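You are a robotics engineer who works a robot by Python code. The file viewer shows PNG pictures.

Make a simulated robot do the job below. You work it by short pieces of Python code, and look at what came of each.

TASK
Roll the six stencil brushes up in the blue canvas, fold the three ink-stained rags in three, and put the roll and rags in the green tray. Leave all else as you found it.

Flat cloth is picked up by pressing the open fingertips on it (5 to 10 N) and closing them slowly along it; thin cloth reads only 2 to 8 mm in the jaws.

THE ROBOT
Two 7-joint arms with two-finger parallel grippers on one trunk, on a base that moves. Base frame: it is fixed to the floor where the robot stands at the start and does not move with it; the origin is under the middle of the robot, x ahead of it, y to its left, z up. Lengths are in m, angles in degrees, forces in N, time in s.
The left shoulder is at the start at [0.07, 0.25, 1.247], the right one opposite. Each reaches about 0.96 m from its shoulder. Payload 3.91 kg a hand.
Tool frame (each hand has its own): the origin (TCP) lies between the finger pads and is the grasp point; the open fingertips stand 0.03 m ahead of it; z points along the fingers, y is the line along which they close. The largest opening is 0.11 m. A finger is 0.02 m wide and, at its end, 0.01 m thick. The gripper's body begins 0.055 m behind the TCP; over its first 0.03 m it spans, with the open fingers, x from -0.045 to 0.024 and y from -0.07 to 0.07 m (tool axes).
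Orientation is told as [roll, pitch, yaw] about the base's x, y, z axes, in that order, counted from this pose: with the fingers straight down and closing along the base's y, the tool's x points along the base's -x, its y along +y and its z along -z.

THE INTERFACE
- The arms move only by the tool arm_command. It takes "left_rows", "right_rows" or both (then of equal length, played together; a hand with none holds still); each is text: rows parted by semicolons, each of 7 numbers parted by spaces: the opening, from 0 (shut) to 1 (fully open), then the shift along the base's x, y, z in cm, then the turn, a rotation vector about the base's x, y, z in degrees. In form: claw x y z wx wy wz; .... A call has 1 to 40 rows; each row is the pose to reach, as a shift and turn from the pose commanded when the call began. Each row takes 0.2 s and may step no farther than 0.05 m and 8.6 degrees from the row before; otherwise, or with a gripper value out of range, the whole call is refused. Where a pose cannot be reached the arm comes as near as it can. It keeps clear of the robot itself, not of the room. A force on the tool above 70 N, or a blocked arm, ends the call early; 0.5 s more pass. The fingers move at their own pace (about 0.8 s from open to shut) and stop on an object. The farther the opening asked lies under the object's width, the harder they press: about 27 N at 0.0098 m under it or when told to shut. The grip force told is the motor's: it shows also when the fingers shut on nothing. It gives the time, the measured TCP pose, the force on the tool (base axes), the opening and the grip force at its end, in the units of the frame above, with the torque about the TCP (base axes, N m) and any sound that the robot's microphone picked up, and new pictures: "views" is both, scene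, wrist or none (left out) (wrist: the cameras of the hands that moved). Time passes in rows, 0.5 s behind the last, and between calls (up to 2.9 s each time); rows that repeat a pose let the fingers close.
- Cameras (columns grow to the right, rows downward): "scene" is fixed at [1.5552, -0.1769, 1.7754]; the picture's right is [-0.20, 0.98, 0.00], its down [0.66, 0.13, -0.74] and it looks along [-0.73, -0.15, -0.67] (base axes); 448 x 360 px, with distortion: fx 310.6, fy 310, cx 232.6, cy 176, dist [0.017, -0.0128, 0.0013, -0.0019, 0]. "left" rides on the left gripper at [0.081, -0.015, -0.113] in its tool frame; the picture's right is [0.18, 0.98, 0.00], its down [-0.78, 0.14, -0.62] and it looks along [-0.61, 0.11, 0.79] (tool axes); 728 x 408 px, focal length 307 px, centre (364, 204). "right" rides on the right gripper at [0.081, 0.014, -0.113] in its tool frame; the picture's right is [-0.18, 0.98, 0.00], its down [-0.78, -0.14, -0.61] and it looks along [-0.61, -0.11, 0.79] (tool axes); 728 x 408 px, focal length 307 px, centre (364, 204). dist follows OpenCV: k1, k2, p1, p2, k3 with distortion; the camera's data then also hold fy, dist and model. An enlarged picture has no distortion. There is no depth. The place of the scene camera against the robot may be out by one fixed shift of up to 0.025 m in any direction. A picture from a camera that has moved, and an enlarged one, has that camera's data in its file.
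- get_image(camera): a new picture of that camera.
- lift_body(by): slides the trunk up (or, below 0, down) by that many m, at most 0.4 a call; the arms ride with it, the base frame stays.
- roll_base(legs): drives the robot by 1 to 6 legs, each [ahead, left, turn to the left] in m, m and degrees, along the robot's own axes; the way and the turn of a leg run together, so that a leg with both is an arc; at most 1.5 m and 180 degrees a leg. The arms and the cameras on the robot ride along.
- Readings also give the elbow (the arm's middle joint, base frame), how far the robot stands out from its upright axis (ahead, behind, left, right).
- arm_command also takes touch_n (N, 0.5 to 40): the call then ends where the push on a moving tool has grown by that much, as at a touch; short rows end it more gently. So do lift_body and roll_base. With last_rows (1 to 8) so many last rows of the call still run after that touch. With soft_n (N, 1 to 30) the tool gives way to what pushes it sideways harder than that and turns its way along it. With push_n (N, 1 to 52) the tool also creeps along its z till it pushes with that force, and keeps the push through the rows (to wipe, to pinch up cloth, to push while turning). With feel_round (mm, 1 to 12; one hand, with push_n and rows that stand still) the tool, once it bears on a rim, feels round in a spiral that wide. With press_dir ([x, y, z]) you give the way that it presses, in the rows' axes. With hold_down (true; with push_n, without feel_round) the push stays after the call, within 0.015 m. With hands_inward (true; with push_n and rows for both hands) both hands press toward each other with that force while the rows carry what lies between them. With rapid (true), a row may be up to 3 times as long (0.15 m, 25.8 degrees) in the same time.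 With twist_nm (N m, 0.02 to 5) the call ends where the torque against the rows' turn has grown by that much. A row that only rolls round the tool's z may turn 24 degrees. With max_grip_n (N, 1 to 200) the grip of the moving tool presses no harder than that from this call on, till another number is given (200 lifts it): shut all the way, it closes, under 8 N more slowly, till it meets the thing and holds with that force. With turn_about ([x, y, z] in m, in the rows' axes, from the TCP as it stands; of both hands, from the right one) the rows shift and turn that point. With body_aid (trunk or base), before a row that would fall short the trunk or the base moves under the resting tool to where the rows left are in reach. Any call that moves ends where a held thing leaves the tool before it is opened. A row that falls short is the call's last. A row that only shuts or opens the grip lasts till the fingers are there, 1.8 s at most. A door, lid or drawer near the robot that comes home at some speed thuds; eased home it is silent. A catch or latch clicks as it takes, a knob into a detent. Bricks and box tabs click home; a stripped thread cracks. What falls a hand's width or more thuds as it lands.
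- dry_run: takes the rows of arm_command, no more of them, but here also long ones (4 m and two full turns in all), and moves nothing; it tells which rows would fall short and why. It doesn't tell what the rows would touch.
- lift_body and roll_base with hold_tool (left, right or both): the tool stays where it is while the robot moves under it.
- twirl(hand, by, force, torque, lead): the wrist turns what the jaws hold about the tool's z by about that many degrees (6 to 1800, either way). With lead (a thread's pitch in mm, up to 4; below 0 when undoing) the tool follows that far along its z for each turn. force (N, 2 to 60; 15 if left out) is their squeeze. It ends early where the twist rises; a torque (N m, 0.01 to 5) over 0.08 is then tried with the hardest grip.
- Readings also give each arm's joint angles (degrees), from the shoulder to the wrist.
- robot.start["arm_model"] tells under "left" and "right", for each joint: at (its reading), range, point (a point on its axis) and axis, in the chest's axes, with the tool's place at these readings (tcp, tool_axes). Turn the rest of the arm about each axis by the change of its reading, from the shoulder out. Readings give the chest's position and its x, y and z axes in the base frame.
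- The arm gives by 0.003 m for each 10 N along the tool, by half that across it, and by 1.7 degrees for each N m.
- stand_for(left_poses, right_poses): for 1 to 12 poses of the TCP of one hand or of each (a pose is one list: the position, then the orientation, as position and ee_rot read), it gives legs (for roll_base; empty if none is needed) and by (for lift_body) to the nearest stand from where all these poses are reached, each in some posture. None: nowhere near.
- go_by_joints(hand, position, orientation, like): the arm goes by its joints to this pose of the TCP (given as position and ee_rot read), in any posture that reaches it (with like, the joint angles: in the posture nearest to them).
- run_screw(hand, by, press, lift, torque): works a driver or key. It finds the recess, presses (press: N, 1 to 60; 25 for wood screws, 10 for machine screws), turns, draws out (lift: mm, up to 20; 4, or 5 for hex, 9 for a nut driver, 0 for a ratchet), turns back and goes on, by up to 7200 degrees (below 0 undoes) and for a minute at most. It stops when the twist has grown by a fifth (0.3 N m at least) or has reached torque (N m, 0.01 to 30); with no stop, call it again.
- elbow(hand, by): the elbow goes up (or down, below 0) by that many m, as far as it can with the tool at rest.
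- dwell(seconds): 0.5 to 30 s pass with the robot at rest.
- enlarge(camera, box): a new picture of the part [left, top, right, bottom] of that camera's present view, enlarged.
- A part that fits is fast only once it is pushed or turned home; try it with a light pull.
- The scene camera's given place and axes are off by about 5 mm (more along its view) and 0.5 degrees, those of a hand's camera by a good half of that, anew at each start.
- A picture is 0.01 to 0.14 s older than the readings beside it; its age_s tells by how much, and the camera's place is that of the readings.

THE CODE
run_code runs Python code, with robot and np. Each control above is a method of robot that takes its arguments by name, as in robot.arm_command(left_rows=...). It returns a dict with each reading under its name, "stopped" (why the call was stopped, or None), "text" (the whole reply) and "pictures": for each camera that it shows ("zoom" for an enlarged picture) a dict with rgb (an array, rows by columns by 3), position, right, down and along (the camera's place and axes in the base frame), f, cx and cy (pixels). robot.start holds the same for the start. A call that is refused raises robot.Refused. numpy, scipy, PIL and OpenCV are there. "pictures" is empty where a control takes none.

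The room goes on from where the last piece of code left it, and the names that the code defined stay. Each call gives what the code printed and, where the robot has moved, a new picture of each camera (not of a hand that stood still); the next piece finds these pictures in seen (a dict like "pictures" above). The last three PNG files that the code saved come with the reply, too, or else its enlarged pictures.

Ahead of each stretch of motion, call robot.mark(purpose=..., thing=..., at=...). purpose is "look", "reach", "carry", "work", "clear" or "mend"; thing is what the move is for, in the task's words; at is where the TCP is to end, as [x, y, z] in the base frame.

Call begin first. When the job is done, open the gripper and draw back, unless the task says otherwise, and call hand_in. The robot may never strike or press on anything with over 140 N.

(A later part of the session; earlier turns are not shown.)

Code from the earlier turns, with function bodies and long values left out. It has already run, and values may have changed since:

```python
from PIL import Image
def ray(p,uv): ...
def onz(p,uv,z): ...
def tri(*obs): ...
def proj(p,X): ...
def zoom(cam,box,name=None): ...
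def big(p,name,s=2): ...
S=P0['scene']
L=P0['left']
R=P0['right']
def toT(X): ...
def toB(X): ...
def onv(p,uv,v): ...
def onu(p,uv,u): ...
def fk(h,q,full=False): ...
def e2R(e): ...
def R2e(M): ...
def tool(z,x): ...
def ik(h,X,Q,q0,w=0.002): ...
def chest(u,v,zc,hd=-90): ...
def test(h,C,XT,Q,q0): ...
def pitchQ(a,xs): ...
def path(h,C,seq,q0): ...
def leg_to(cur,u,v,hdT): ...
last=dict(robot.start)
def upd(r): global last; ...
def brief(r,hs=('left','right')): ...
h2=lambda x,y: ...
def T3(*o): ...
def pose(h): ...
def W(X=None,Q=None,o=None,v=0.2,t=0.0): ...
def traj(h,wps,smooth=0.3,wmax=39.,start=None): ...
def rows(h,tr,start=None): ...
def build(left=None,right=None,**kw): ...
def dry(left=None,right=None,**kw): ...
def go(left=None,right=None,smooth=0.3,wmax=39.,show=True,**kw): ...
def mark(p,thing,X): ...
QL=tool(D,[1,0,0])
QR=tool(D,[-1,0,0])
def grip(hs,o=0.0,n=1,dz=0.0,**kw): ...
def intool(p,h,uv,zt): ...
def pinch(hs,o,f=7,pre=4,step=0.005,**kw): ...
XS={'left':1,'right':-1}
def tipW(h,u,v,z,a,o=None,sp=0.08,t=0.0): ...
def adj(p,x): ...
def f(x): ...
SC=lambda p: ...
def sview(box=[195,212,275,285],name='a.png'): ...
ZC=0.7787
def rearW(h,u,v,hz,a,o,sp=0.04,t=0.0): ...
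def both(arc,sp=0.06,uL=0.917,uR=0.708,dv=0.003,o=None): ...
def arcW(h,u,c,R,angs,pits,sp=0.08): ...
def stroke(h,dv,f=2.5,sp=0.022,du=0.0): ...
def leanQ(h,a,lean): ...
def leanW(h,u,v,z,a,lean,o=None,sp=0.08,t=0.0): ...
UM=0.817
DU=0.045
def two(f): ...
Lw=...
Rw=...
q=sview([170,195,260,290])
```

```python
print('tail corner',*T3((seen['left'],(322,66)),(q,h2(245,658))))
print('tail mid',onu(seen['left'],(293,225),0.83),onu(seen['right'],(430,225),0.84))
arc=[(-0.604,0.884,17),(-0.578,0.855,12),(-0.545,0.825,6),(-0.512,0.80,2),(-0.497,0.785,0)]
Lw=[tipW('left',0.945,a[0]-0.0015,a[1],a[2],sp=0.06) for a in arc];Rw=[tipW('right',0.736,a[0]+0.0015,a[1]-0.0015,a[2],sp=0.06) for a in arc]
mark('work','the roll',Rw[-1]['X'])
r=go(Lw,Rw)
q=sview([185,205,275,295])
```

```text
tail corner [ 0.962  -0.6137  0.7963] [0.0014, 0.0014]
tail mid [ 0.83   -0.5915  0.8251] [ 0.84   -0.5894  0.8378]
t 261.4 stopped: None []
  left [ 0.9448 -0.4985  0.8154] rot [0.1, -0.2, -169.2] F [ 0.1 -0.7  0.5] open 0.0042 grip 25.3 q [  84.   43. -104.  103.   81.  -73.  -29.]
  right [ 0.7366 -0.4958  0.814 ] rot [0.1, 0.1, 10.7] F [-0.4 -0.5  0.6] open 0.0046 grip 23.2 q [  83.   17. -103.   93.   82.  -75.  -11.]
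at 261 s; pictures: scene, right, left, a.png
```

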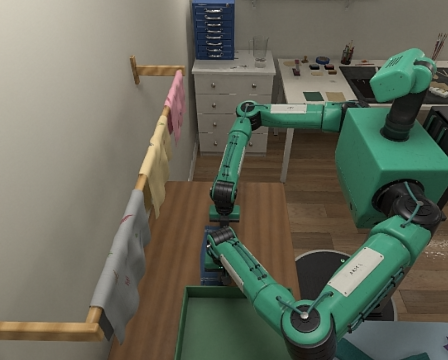

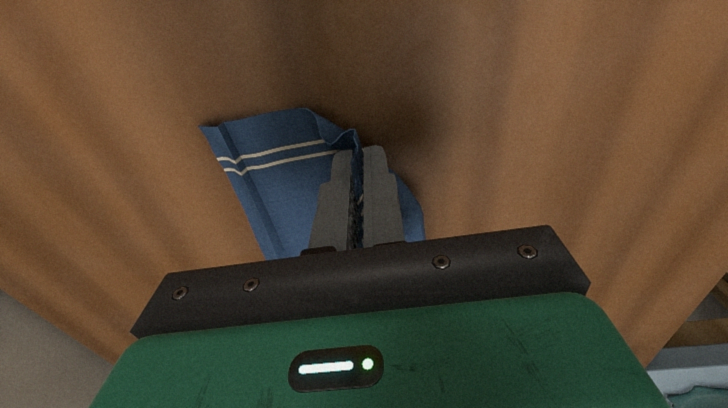

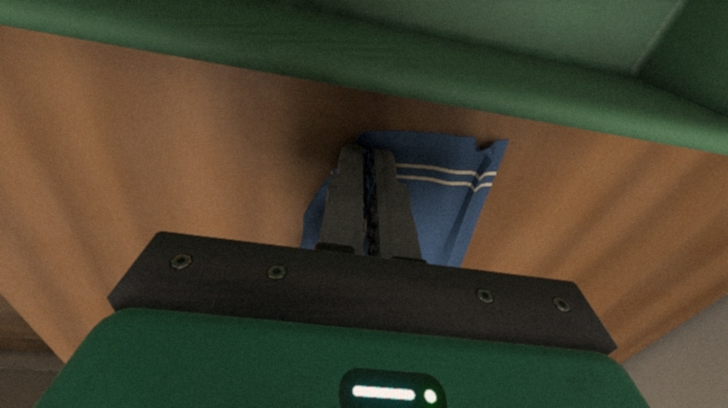

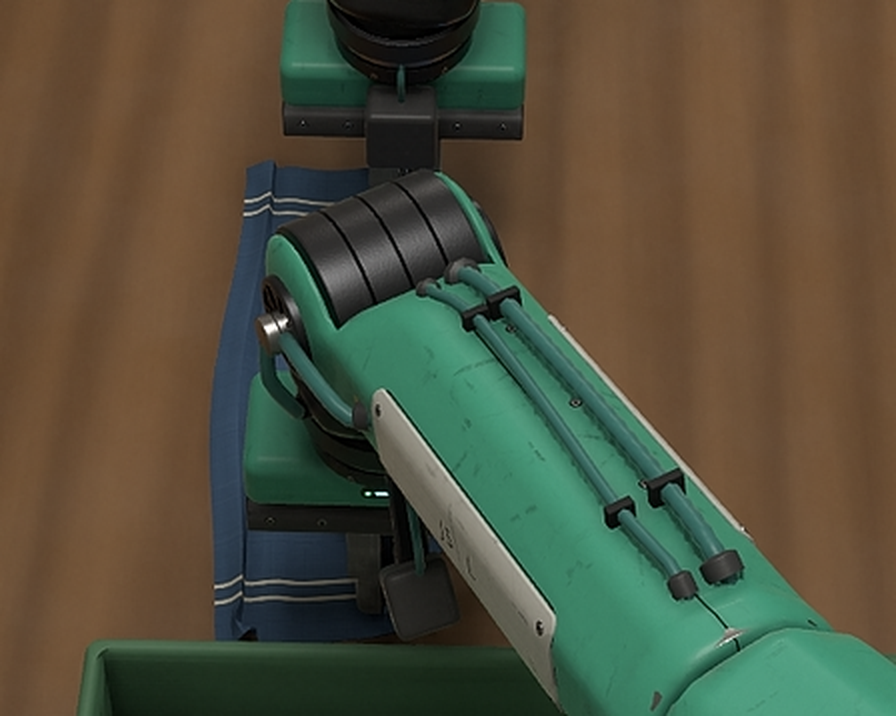

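```python
mark('clear','the roll',[0.736,-0.495,0.87])
Lw=[W(o=0.06,t=0.8),W([0.945,-0.498,0.885],v=0.1),W([0.97,-0.44,0.92],o=0.04,v=0.18),W([1.05,-0.33,0.93],o=0.02,v=0.18)]
Rw=[W(o=0.06,t=0.8),W([0.736,-0.495,0.885],v=0.1),W([0.80,-0.48,0.885],o=0.014,v=0.1),W([0.841,-0.472,0.868],v=0.08)]
r=go(Lw,Rw)
q=sview([185,215,265,295])
```

```text
t 274.9 stopped: None []
  left [ 1.0499 -0.3303  0.9291] rot [-0.3, 0.0, -169.2] F [-0.1 -0.2 -0.3] open 0.0217 grip 0.1 q [  94.   73. -101.  135.   86.  -84.  -29.]
  right [ 0.8409 -0.4721  0.8676] rot [0.0, 0.2, 10.7] F [-1.  -0.1  0.5] open 0.0156 grip 0.0 q [  87.    4. -100.   87.   87.  -80.   -5.]
at 275 s; pictures: scene, right, left, a.png
```

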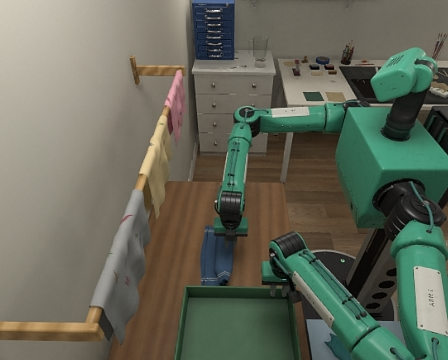

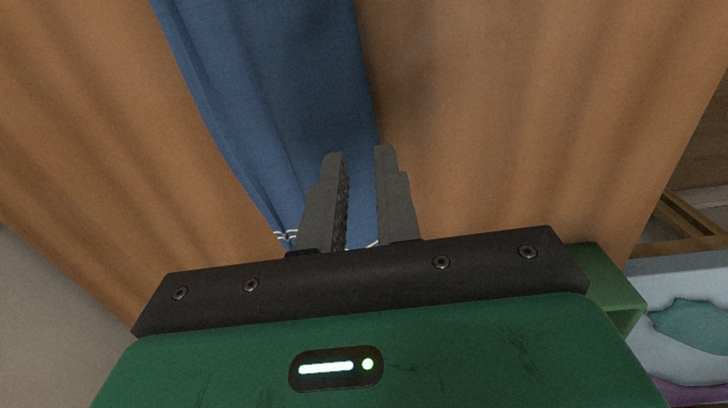

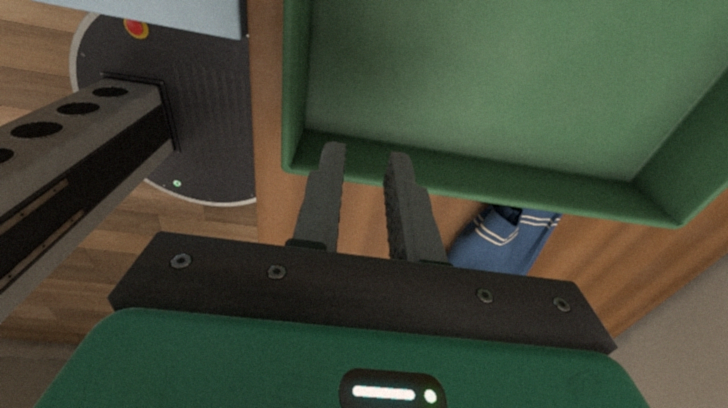

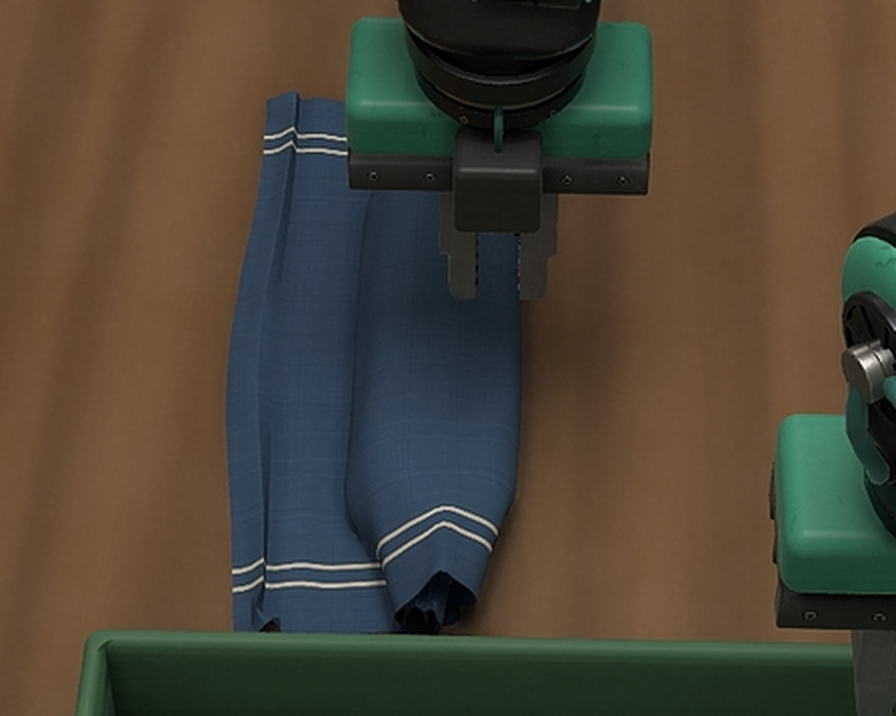

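```python
print('front',toT(onz(q,h2(352,400),0.79)),'rear',toT(onz(q,h2(522,400),0.79)),'tail',toT(onz(q,h2(226,400),ZC)))
mark('reach','the roll',[0.841,-0.470,0.835])
r=go(None,[W([0.841,-0.470,0.85],v=0.025),W([0.841,-0.470,0.828],v=0.015)],touch_n=1.2)
r=stroke('right',-0.095,f=3)
q=sview([175,215,255,295])
```

```text
front [ 0.8675 -0.5315  0.79  ] rear [ 0.8665 -0.4627  0.79  ] tail [ 0.861  -0.5839  0.7787]
t 277.8 stopped: None []
  right [ 0.8408 -0.4695  0.8283] rot [0.0, 0.2, 10.8] F [-0.7 -0.3  0.9] open 0.0156 grip 0.1 q [  83.    4. -102.   86.   84.  -77.   -5.]
t 282.9 stopped: None []
  right [ 0.8409 -0.5642  0.8228] rot [0.0, 0.2, 10.7] F [-0.9  0.9  2.8] open 0.0156 grip 0.1 q [ 81.  -0. -99.  66.  86. -78. -22.]
    right off by 0.0055
at 283 s; pictures: scene, right, a.png
```

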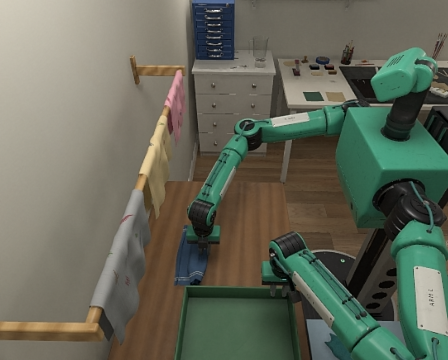

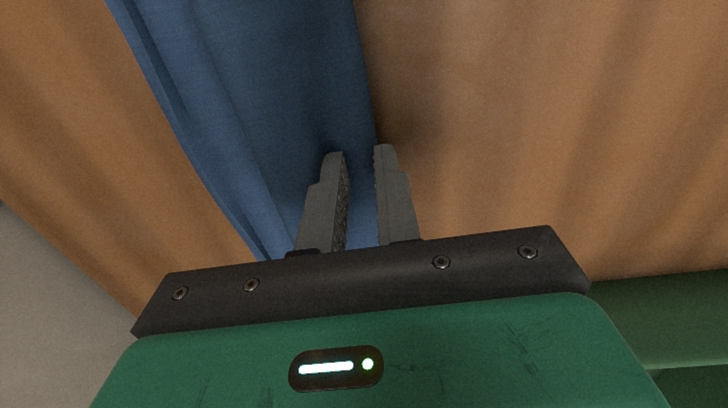

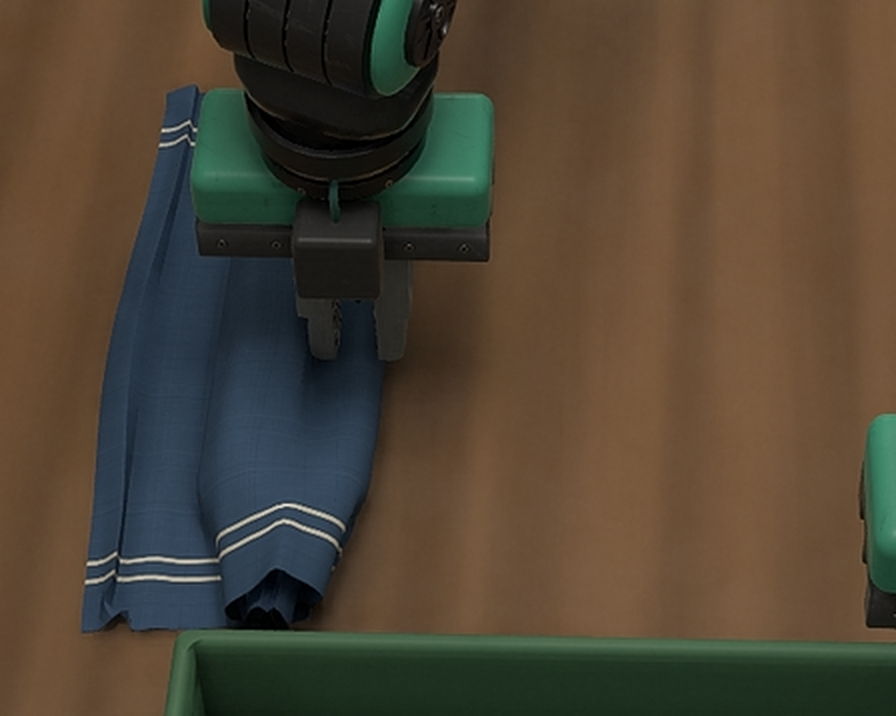

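```python
print('front',toT(onz(q,h2(207,400),0.79)),'rear',toT(onz(q,h2(380,400),0.79)),'tail',toT(onz(q,h2(102,400),ZC)))
mark('reach','the roll',[0.841,-0.584,0.838])
r=go(None,[W([0.841,-0.562,0.848],v=0.06),W([0.841,-0.585,0.848],v=0.06)],show=False)
r=go(None,[W([0.841,-0.585,0.826],v=0.012)],touch_n=1.2)
r=stroke('right',-0.04,f=2,sp=0.02)
q=sview([170,215,250,295])
```

```text
front [ 0.869  -0.6263  0.79  ] rear [ 0.8679 -0.5564  0.79  ] tail [ 0.8623 -0.6711  0.7787]
t 287.2 stopped: stopped in row 9 (right hand): the force on the tool changed by as much as was asked; the commanded pose now lies on the row's line, as far along as the tool got []
  right [ 0.8403 -0.5853  0.8332] rot [0.0, 0.3, 10.7] F [-0.8 -0.5  0.9] open 0.0156 grip 0.0 q [ 82.  -2. -98.  61.  86. -80. -25.]
    right off by 0.0072
t 290.0 stopped: None []
  right [ 0.8406 -0.6256  0.8352] rot [0.3, -0.2, 10.7] F [-1.   0.8  2.9] open 0.0129 grip 0.9 q [ 81.  -5. -96.  49.  87. -80. -34.]
at 290 s; pictures: scene, right, a.png
```

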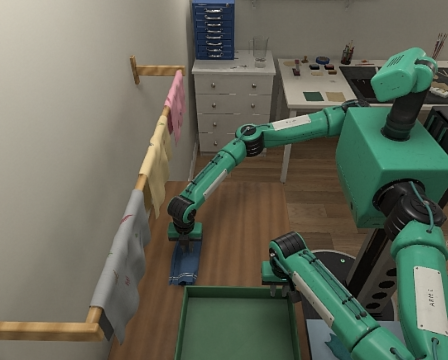

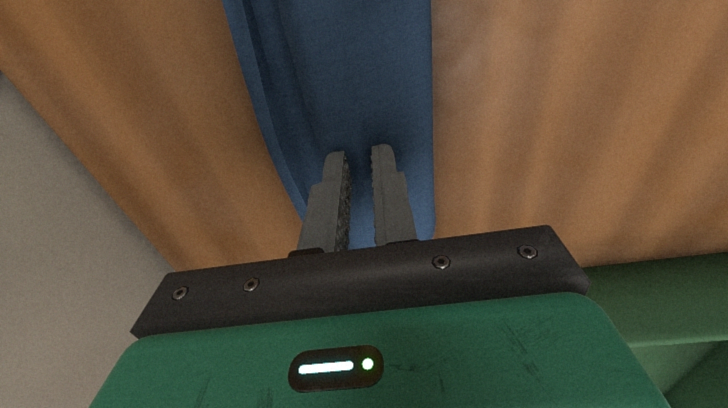

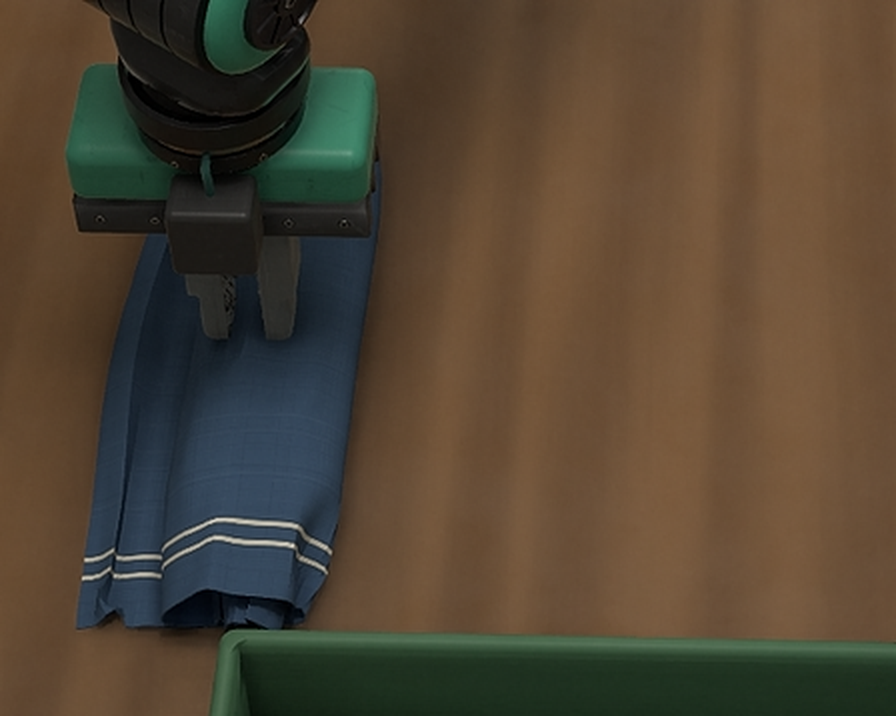

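```python
def rollstate(q,f,rr,t,y=400): print('front',toT(onz(q,h2(f,y),0.79)),'rear',toT(onz(q,h2(rr,y),0.79)),'tail',toT(onz(q,h2(t,y),ZC)))
rollstate(q,178,355,102)
X,Q=pose('right');mark('work','blue canvas',X+[0,-0.04,0])
Q2=pitchQ(8,-1);tip=X+0.03*toT(Q[:,2])
r=go(None,[W(tip+[0,-0.04,0]-0.03*toT(Q2[:,2]),Q2,v=0.02)],push_n=2,press_dir=[0,0,-1])
q=sview([165,215,245,295])
```

```text
front [ 0.8695 -0.6562  0.79  ] rear [ 0.8684 -0.5846  0.79  ] tail [ 0.8626 -0.6895  0.7787]
t 292.6 stopped: None []
  right [ 0.8409 -0.662   0.8367] rot [-8.1, 0.3, 10.6] F [-1.   0.5  3.6] open 0.0125 grip 0.0 q [ 81.  -7. -97.  46.  81. -75. -34.]
at 293 s; pictures: scene, right, a.png
```

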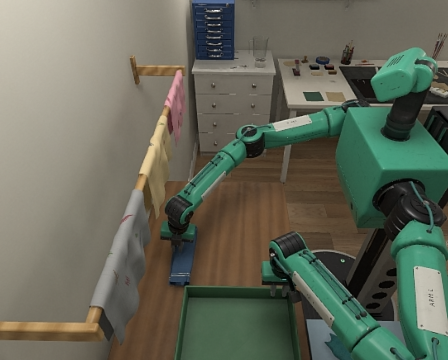

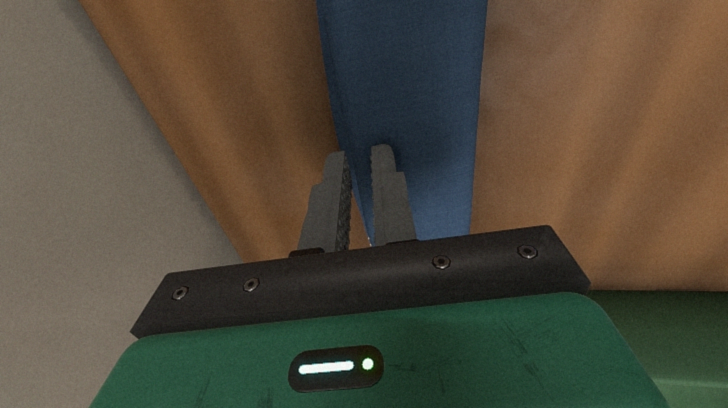

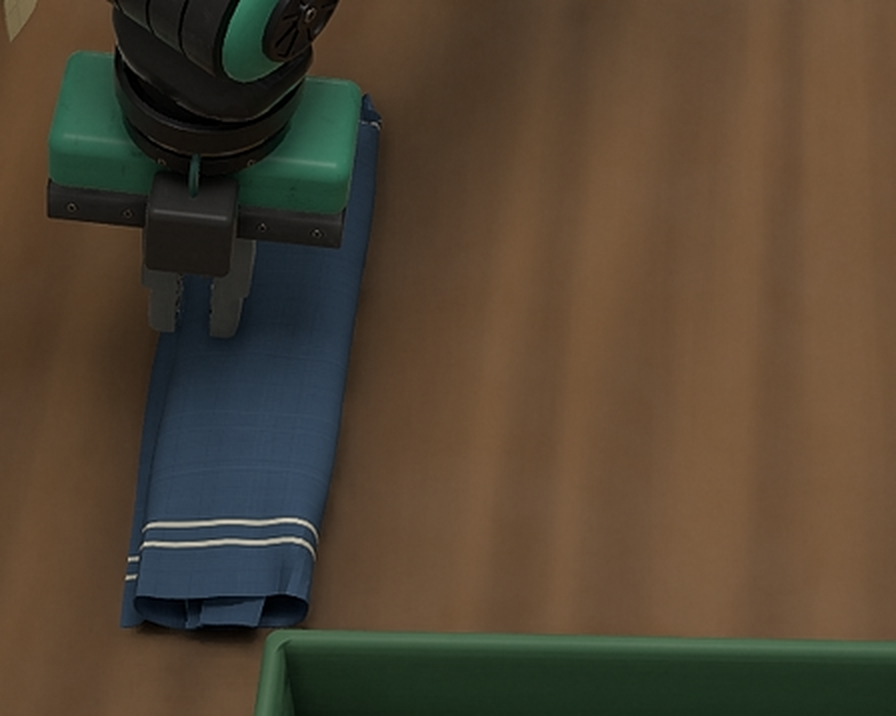

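```python
rollstate(q,163,341,146)
mark('reach','the roll',[0.841,-0.62,0.838])
Q2=pitchQ(5,-1)
r=go(None,[W([0.841,-0.66,0.852],v=0.06),W([0.841,-0.621,0.85],Q2,v=0.08)],show=False)
r=go(None,[W([0.841,-0.621,0.826],v=0.012)],touch_n=1.2)
X,Q=pose('right');mark('work','blue canvas',X+[0,-0.065,0])
r=go(None,[W(X+[0,-0.065,0],pitchQ(9,-1),v=0.02)],push_n=2,press_dir=[0,0,-1])
q=sview([155,215,235,295])
```

```text
front [ 0.8698 -0.6803  0.79  ] rear [ 0.8687 -0.6084  0.79  ] tail [ 0.8626 -0.6898  0.7787]
t 296.9 stopped: stopped in row 10 (right hand): the force on the tool changed by as much as was asked; the commanded pose now lies on the row's line, as far along as the tool got []
  right [ 0.8408 -0.6213  0.8296] rot [-5.2, 0.1, 11.0] F [-0.7 -0.1  0.8] open 0.0125 grip 0.0 q [ 80.  -3. -96.  56.  80. -77. -28.]
t 300.8 stopped: None []
  right [ 0.841  -0.6864  0.8291] rot [-8.6, 0.0, 10.6] F [-0.8  0.4  1.3] open 0.0125 grip 0.0 q [ 79. -11. -94.  36.  79. -74. -40.]
at 301 s; pictures: scene, right, a.png
```

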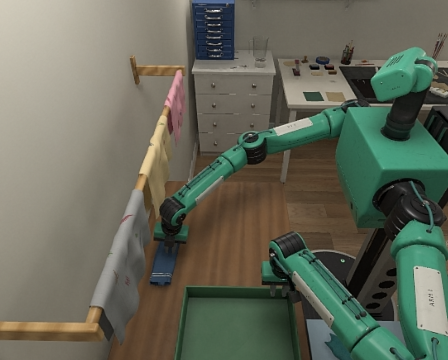

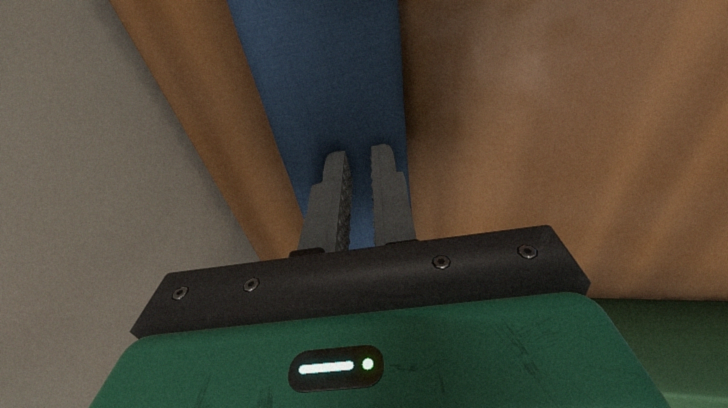

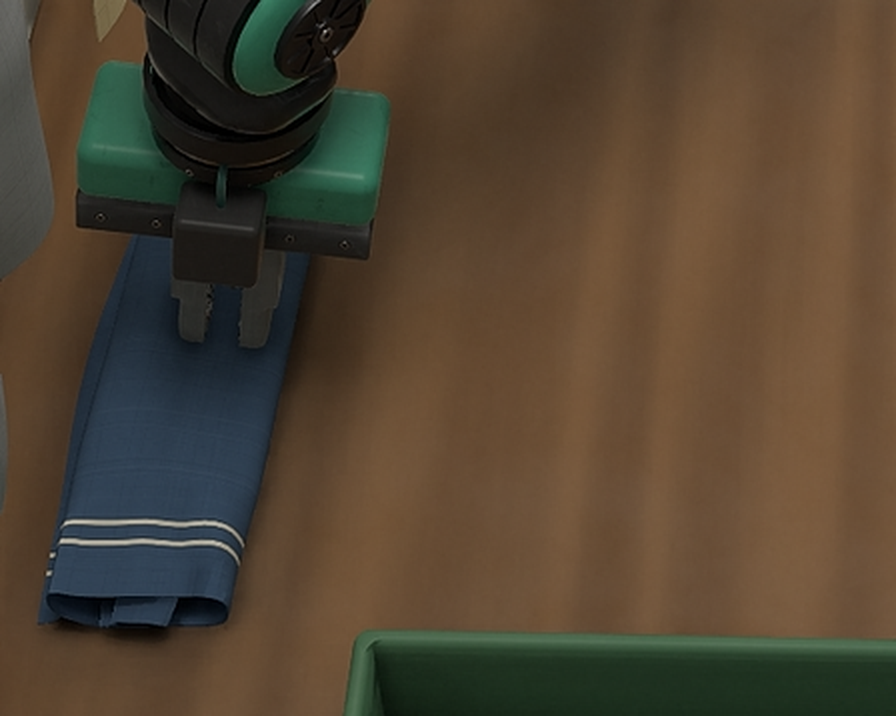

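```python
zy=zoom('scene',[125,110,185,225]);big(zy,'a.png');zy=SC(zy)
zg=zoom('scene',[80,180,160,352]);big(zg,'b.png');zg=SC(zg)
zp=zoom('scene',[155,62,195,152]);big(zp,'c.png');zp=SC(zp)
```

```text
at 301 s; pictures: a.png, b.png, c.png
```

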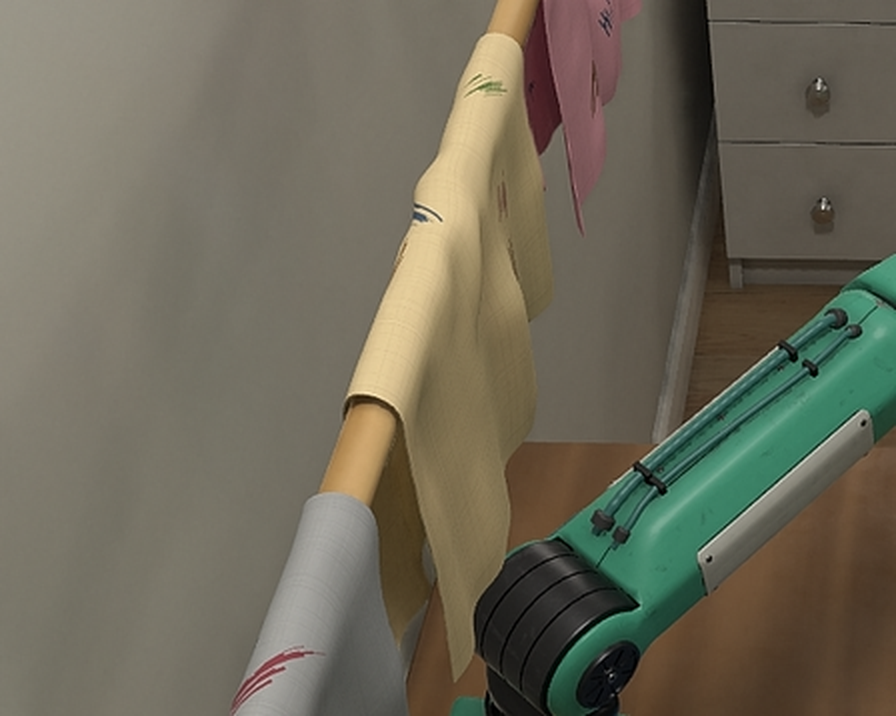

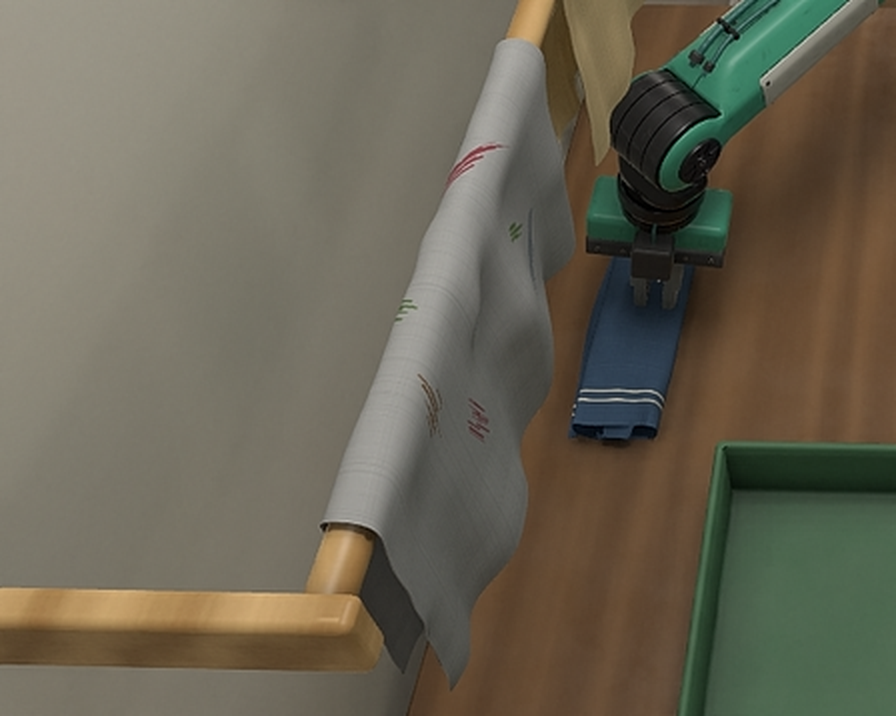

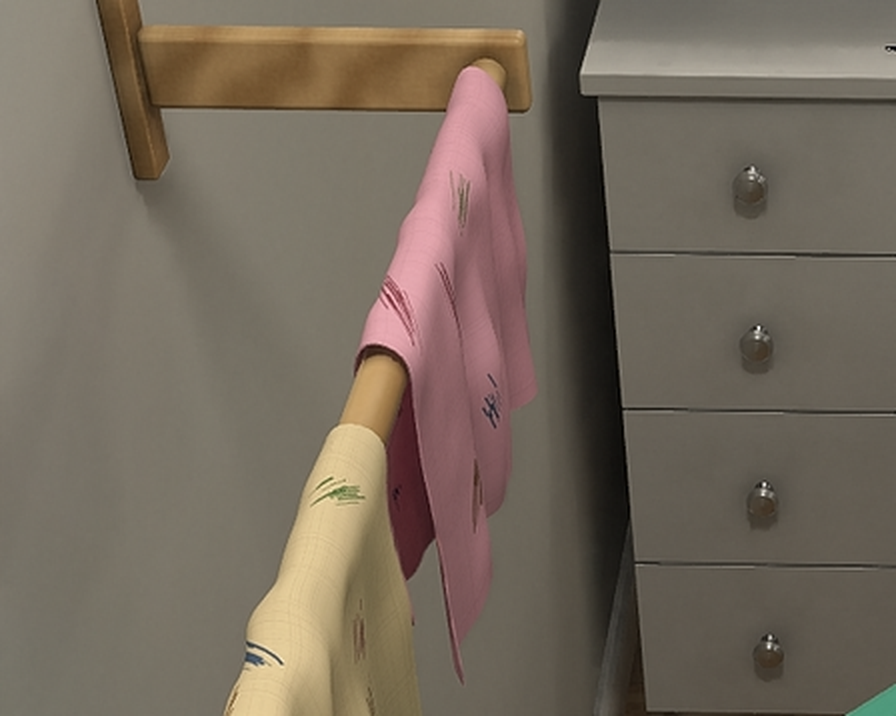

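```python
for z in (1.305,1.315):
    print(z,'rail pts',[toT(onz(p,h2(*a),z)).round(3) for p,a in [(zp,(472,68)),(zp,(378,345)),(zy,(497,33)),(zy,(368,395)),(zg,(518,38)),(zg,(345,521))]])
for n,p,a,u in [('y+ front',zy,(458,682),0.978),('y+ back',zy,(402,645),0.978),('y- front',zy,(551,300),0.722),('g+ front',zg,(452,690),1.28),('g+ back',zg,(403,672),1.28),('g- front',zg,(574,255),1.025),('p+ front',zp,(463,686),0.672),('p+ back',zp,(409,580),0.672),('p- front',zp,(538,393),0.415)]:
    print(n,onu(p,h2(*a),u).round(3),onu(p,h2(*a),u-0.01).round(3))
print('pink from start views',T3((SC(S),(530/3,435/3)),(L,(55/2,437/2))))
zrr=zoom('right',[0,0,728,408]) if False else None
print(T3((zp,h2(538,393)),(R,(287,216))),T3((zp,h2(463,686)),(L,(27.5,218.5))))
```

```text
1.305 rail pts [array([ 0.42 , -0.669,  1.305]), array([ 0.672, -0.669,  1.305]), array([ 0.729, -0.668,  1.305]), array([ 0.98 , -0.67 ,  1.305]), array([ 1.031, -0.669,  1.305]), array([ 1.284, -0.671,  1.305])]
1.315 rail pts [array([ 0.443, -0.665,  1.315]), array([ 0.689, -0.664,  1.315]), array([ 0.746, -0.664,  1.315]), array([ 0.992, -0.666,  1.315]), array([ 1.041, -0.664,  1.315]), array([ 1.289, -0.667,  1.315])]
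y+ front [ 0.978 -0.664  1.142] [ 0.968 -0.667  1.131]
y+ back [ 0.978 -0.683  1.165] [ 0.968 -0.687  1.154]
y- front [ 0.722 -0.665  1.143] [ 0.712 -0.668  1.135]
g+ front [ 1.28  -0.674  1.132] [ 1.27  -0.683  1.104]
g+ back [ 1.28  -0.691  1.153] [ 1.27  -0.701  1.125]
g- front [ 1.025 -0.674  1.114] [ 1.015 -0.679  1.1  ]
p+ front [ 0.672 -0.655  1.146] [ 0.662 -0.657  1.138]
p+ back [ 0.672 -0.671  1.199] [ 0.662 -0.673  1.192]
p- front [ 0.415 -0.656  1.136] [ 0.405 -0.658  1.13 ]
pink from start views (array([ 0.6916, -0.6481,  1.1701]), [0.0032, 0.0032])
(array([ 0.4598, -0.6546,  1.1659]), [0.0076, 0.0076]) (array([ 0.6957, -0.65  ,  1.1642]), [0.0008, 0.0008])
at 301 s; pictures: none, as the robot has not moved
```

```python
dU=0.128
mark('clear','the roll',[0.76-dU,-0.50,1.03])
Rw=[W([0.841,-0.682,0.862],v=0.08),tipW('right',0.77,-0.58,0.87,22,o=0.03,sp=0.18),tipW('right',0.762-dU,-0.52,1.05,70,o=0.04,sp=0.18)]
Lw=[W(t=0.6),tipW('left',0.99,-0.42,0.97,25,o=0.03,sp=0.18),tipW('left',0.965-dU,-0.52,1.05,70,o=0.04,sp=0.15)]
t=dry(Lw,Rw)['text']
if 'every row' in t:
    r=go(Lw,Rw);print(toT(r['left_elbow']),toT(r['right_elbow']),r['chest position'])
```

```text
14 rows: every row is in reach
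t 304.0 stopped: None []
  left [ 0.8359 -0.4915  1.0599] rot [70.1, 0.0, -168.9] F [ 0.5 -0.2  0.2] open 0.0399 grip 0.1 q [  94.   35. -100.  134.   18.  -95.   11.]
  right [ 0.6325 -0.4916  1.0595] rot [-70.2, 0.1, 11.0] F [-0.9 -0.5  1. ] open 0.0395 grip 0.0 q [ 101.   35. -108.  135.   20.  -95.   17.]
[ 1.1992 -0.3407  1.181 ] [ 0.2756 -0.3539  1.2172] [0.7067, 0.1911, 1.157]
at 304 s; pictures: scene, right, left
```

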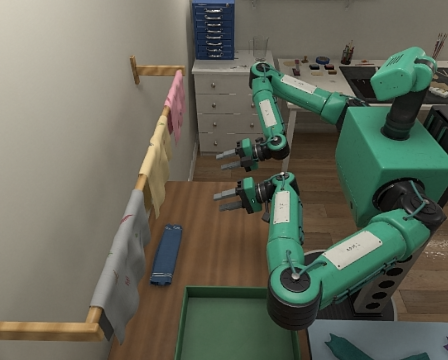

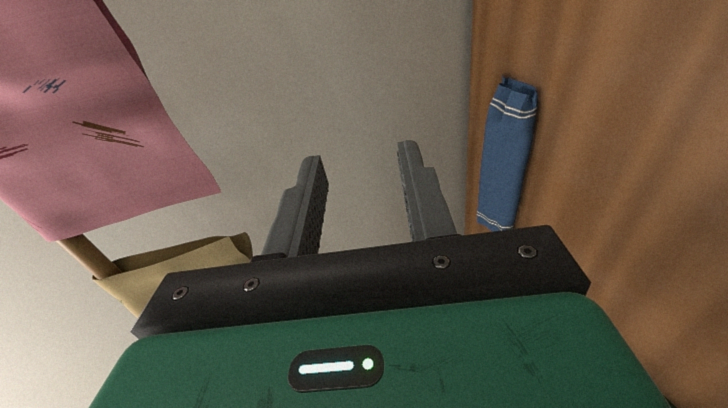

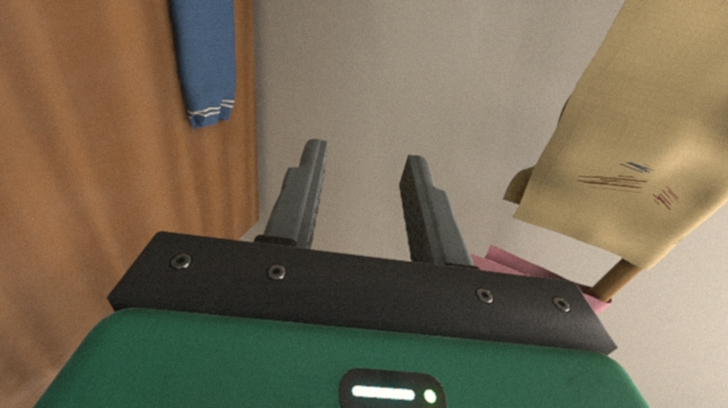

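```python
PA=dict(seen)
zroll=zoom('right',[440,60,580,245],'a.png')
leg=leg_to(last['robot x, y, heading'],0.86,0.068,-90);print(leg)
mark('reach','ink-stained rags',[0.762,-0.49,1.06])
r=upd(robot.roll_base(legs=[leg]));brief(r);print(r['robot x, y, heading'],toT(r['robot x, y, heading'][:2]+[0]))
PB={h:robot.get_image(camera=h)['pictures'][h] for h in XS}
```

```text
[-0.008256755389318533, 0.12770844024733974, -1.2999999999999972]
t 305.8 stopped: None []
  left [ 0.9486 -0.4842  1.0602] rot [70.1, 0.0, -170.2] F [ 0.8 -0.1  0. ] open 0.0399 grip 0.0 q [  95.   35. -100.  134.   18.  -95.   11.]
  right [ 0.7454 -0.4797  1.0597] rot [-70.2, 0.1, 9.7] F [-1.2 -0.1  1. ] open 0.0395 grip 0.0 q [ 101.   35. -107.  135.   20.  -95.   17.]
[0.8258, 0.2285, -79.4] [0.854  0.0697 0.    ]
at 306 s; pictures: scene, right, left, a.png
```

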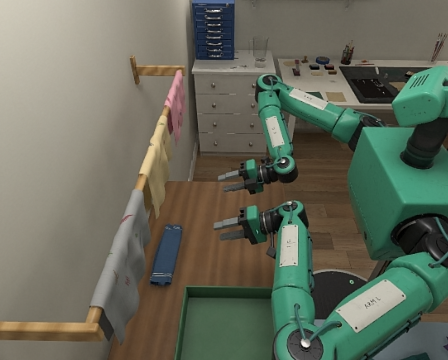

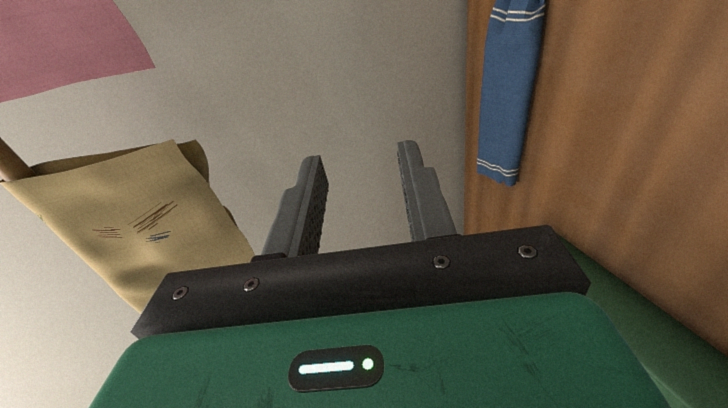

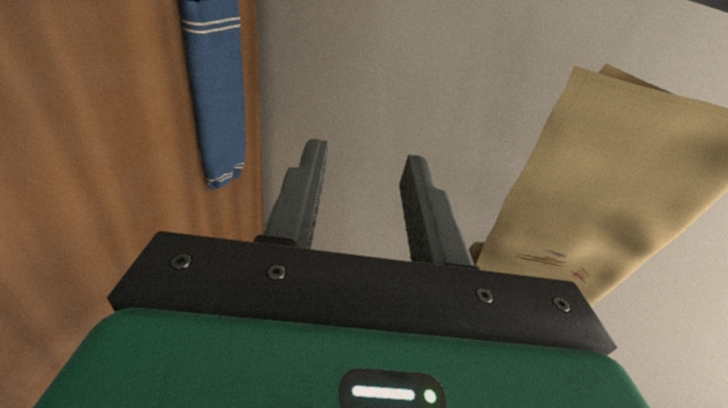

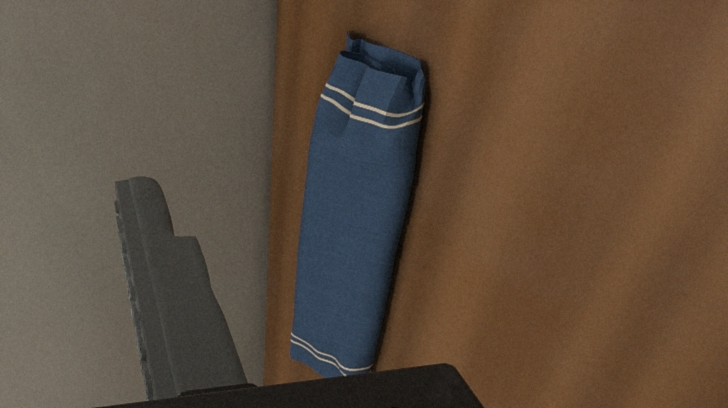

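```python
print('y- front',*T3((PB['right'],(175,141)),(PA['left'],(514,217))),*T3((PB['right'],(175,141)),(PA['right'],(230,238))))
print('y- back',*T3((PB['right'],(197,140)),(PA['right'],(245,233))),*T3((PB['right'],(197,140)),(PA['left'],(503,199))))
print('y+ front',*T3((PB['left'],(574,67)),(zy,h2(458,682))))
print('y+ back',*T3((PB['left'],(606,65)),(zy,h2(402,645))))
print('p+ front',*T3((PB['right'],(156,68)),(PA['right'],(221,192))),*T3((PB['right'],(156,68)),(zp,h2(463,686))),*T3((PB['right'],(156,68)),(PA['left'],(491,245))))
Image.fromarray(PB['left']['rgb']).save('a.png')
z1=zoom('right',[100,110,280,270],'b.png');z2=zoom('left',[460,40,700,290],'c.png')
```

```text
y- front [ 0.7516 -0.6586  1.1748] [0.0011, 0.0011] [ 0.752  -0.6606  1.1744] [0.0002, 0.0002]
y- back [ 0.7597 -0.6707  1.1608] [0.0006, 0.0006] [ 0.7598 -0.6708  1.161 ] [0.0007, 0.0007]
y+ front [ 0.9936 -0.6585  1.1584] [0.0017, 0.0017]
y+ back [ 0.9971 -0.6765  1.1835] [0.0027, 0.0027]
p+ front [ 0.6948 -0.6554  1.1573] [0.0003, 0.0003] [ 0.6928 -0.6509  1.158 ] [0.0027, 0.0027] [ 0.6974 -0.676   1.1694] [0.007, 0.007]
at 306 s; pictures: a.png, b.png, c.png
```

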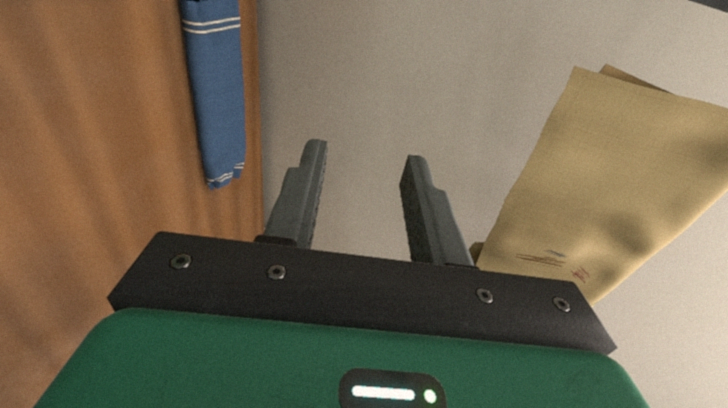

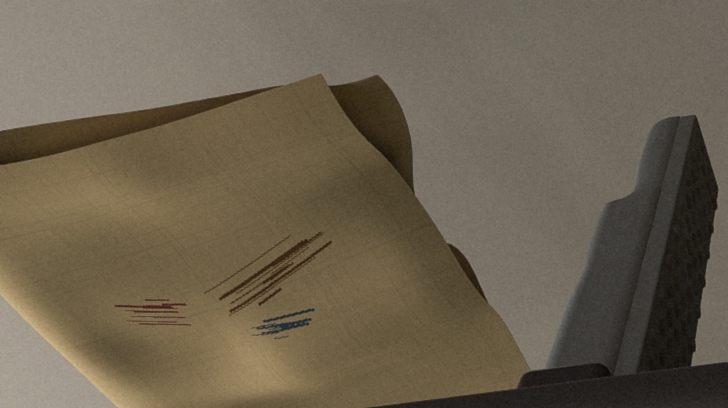

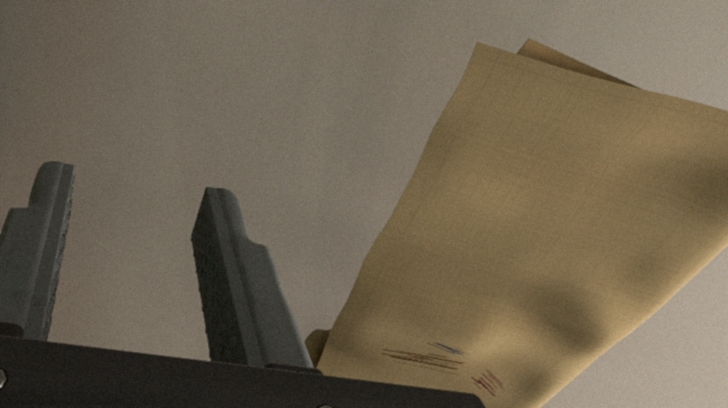

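```python
print('front -',[toT(onz(z1,a,1.174)).round(3) for a in [(322,74),(340,112),(385,160),(415,195),(448,243)]])
print('back -',[toT(onz(z1,a,1.163)).round(3) for a in [(377,76),(400,105),(412,150),(415,190)]])
print('front +',[toT(onz(z2,a,1.160)).round(3) for a in [(477,43),(462,80),(435,125),(412,178),(372,245)]])
AG=138
def railW(h,u,edge,s,o=None,sp=0.08,a=None,gap=0.007,oo=0.032,t=0.0):
    "edge=(v,z) of the front flap's hem; rear finger's inner face passes gap under it; s = tip advance past the hem"
    a=AG if a is None else a;r_=np.radians(a);zt=np.array([-np.sin(r_),-np.cos(r_)]);yt=np.array([-np.cos(r_),np.sin(r_)])
    c=np.array(edge)+yt*(oo/2-gap)+zt*s
    return tipW(h,u,c[0],c[1],a,o=o,sp=sp,t=t)
eR=(-0.659,1.174);eL=(-0.658,1.160);uR,uL=0.774,0.972
Lw=[tipW('left',uL,-0.57,1.08,105,o=0.032,sp=0.12),railW('left',uL,eL,-0.035)]
Rw=[tipW('right',uR,-0.57,1.09,105,o=0.032,sp=0.12),railW('right',uR,eR,-0.035)]
t=dry(Lw+[railW('left',uL,eL,0.025)],Rw+[railW('right',uR,eR,0.025)])['text']
if 'every row' in t:
    mark('reach','ink-stained rags',Rw[-1]['X'])
    r=go(Lw,Rw,max_grip_n=12);print(toT(r['left_elbow']),toT(r['right_elbow']))
```

```text
front - [array([ 0.75 , -0.659,  1.174]), array([ 0.762, -0.655,  1.174]), array([ 0.79 , -0.671,  1.174]), array([ 0.812, -0.681,  1.174]), array([ 0.841, -0.687,  1.174])]
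back - [array([ 0.761, -0.676,  1.163]), array([ 0.776, -0.685,  1.163]), array([ 0.789, -0.668,  1.163]), array([ 0.794, -0.646,  1.163])]
front + [array([ 0.994, -0.67 ,  1.16 ]), array([ 0.979, -0.66 ,  1.16 ]), array([ 0.956, -0.662,  1.16 ]), array([ 0.931, -0.649,  1.16 ]), array([ 0.886, -0.65 ,  1.16 ])]
15 rows: every row is in reach
t 309.3 stopped: None []
  left [ 0.9732 -0.6081  1.1175] rot [137.8, 0.1, -169.1] F [0.6 0.1 0.3] open 0.0327 grip 0.1 q [  88.   30. -114.  100.  -57.  -97.   29.]
  right [ 0.7746 -0.6087  1.1314] rot [-138.0, 0.2, 10.6] F [-1.   0.1  1. ] open 0.0319 grip 0.0 q [  91.   24. -116.   99.  -53. -100.   28.]
[ 1.2878 -0.3575  1.1358] [ 0.4572 -0.3723  1.1529]
at 309 s; pictures: scene, right, left
```

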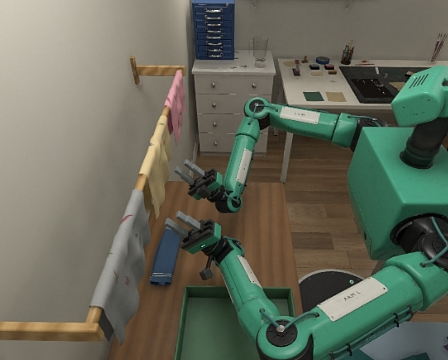

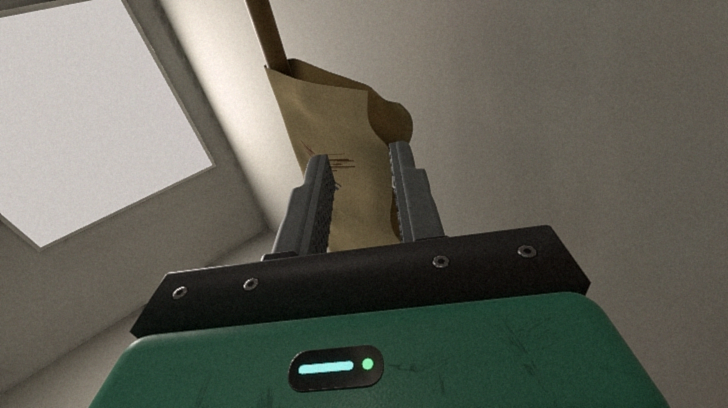

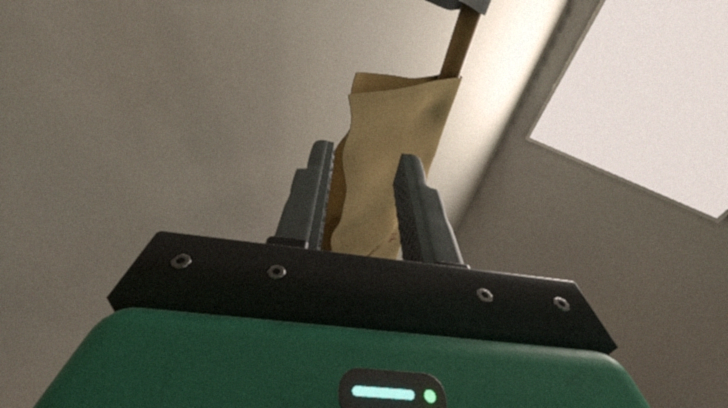

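```python
z3=zoom('right',[320,60,440,180],'a.png');z4=zoom('left',[300,55,420,175],'b.png')
```

```text
at 309 s; pictures: a.png, b.png
```

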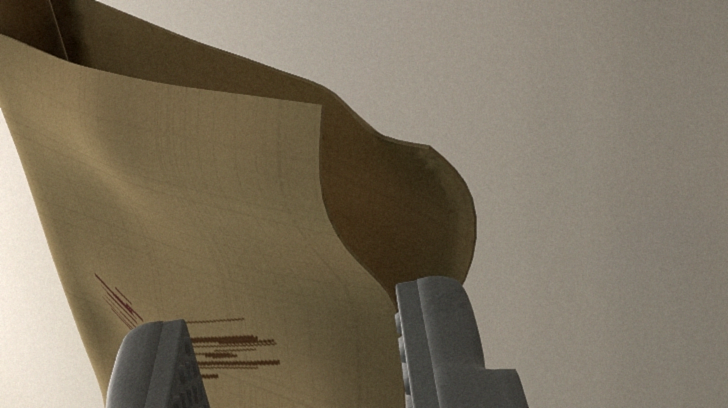

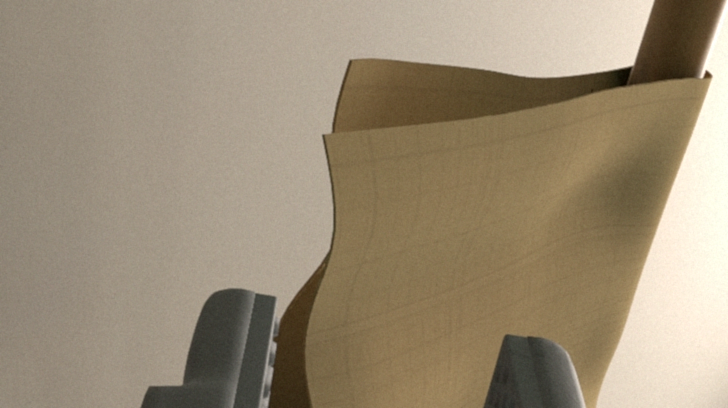

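```python
def dense(pl,n=25):
    pl=np.array(pl,float);return np.vstack([np.linspace(pl[i],pl[i+1],n,endpoint=False) for i in range(len(pl)-1)]+[pl[-1:]])
def curve(pa,la,pb,lb):
    out=[];B=dense(lb)
    for a in la:
        best=min(((tri((pa,a),(pb,b))) for b in B),key=lambda t:t[1][0]);out.append(np.r_[toT(best[0]),best[1][0]])
    return np.array(out)
print('front -\n',curve(z3,[(321,104),(319,150),(322,195),(335,235),(365,270),(392,300)],z1,[(322,74),(340,108),(360,135),(385,160),(415,195),(448,243)]))
print('back -\n',curve(z3,[(430,147),(462,178),(476,220),(468,275)],z1,[(377,76),(400,105),(411,140),(415,190)]))
print('front +\n',curve(z4,[(324,135),(332,175),(335,220),(327,260),(311,310),(306,360)],z2,[(477,43),(462,80),(435,125),(412,178),(372,245)]))
print('back +',T3((z4,(351,60)),(z2,(530,39))))
```

```text
front -
 [[ 0.749  -0.6535  1.1723  0.0001]
 [ 0.7558 -0.6512  1.172   0.    ]
 [ 0.7629 -0.6497  1.1714  0.0001]
 [ 0.7706 -0.6507  1.1711  0.    ]
 [ 0.7798 -0.6561  1.1708  0.    ]
 [ 0.7889 -0.6617  1.171   0.0001]]
back -
 [[ 0.7583 -0.6649  1.1599  0.0001]
 [ 0.7672 -0.6728  1.1608  0.    ]
 [ 0.7767 -0.6762  1.1615  0.    ]
 [ 0.7879 -0.6751  1.1636  0.0001]]
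front +
 [[ 0.9942 -0.6623  1.1582  0.0001]
 [ 0.9883 -0.6594  1.1584  0.0001]
 [ 0.9806 -0.6577  1.1592  0.0001]
 [ 0.9723 -0.6585  1.1595  0.0001]
 [ 0.9608 -0.6609  1.16    0.0001]
 [ 0.9503 -0.6603  1.1602  0.0002]]
back + (array([ 0.9993, -0.68  ,  1.1828]), [0.0004, 0.0004])
at 309 s; pictures: none, as the robot has not moved
```

```python
eR=(-0.653,1.171);eL=(-0.659,1.1595);uR,uL=0.771,0.972
Lw=[railW('left',uL,eL,-0.012,sp=0.04),railW('left',uL,eL,0.017,sp=0.04)]
Rw=[railW('right',uR,eR,-0.012,sp=0.04),railW('right',uR,eR,0.017,sp=0.04)]
mark('reach','ink-stained rags',Rw[-1]['X'])
r=go(Lw,Rw,show=False)
r=grip(['left','right'],0.0)
z3=zoom('right',[300,60,460,220],'a.png');z4=zoom('left',[280,55,440,215],'b.png')
```

```text
t 314.4 stopped: None []
  left [ 0.9722 -0.6436  1.1566] rot [138.3, 0.0, -169.4] F [0.9 0.  0.4] open 0.0019 grip 11.0 q [  91.   29. -112.   96.  -54.  -92.   31.]
  right [ 0.7709 -0.6369  1.168 ] rot [-138.0, -0.2, 11.1] F [-1.3 -0.2  0.7] open 0.0103 grip 10.7 q [  93.   24. -113.   96.  -51.  -94.   29.]
at 314 s; pictures: scene, right, left, a.png, b.png
```

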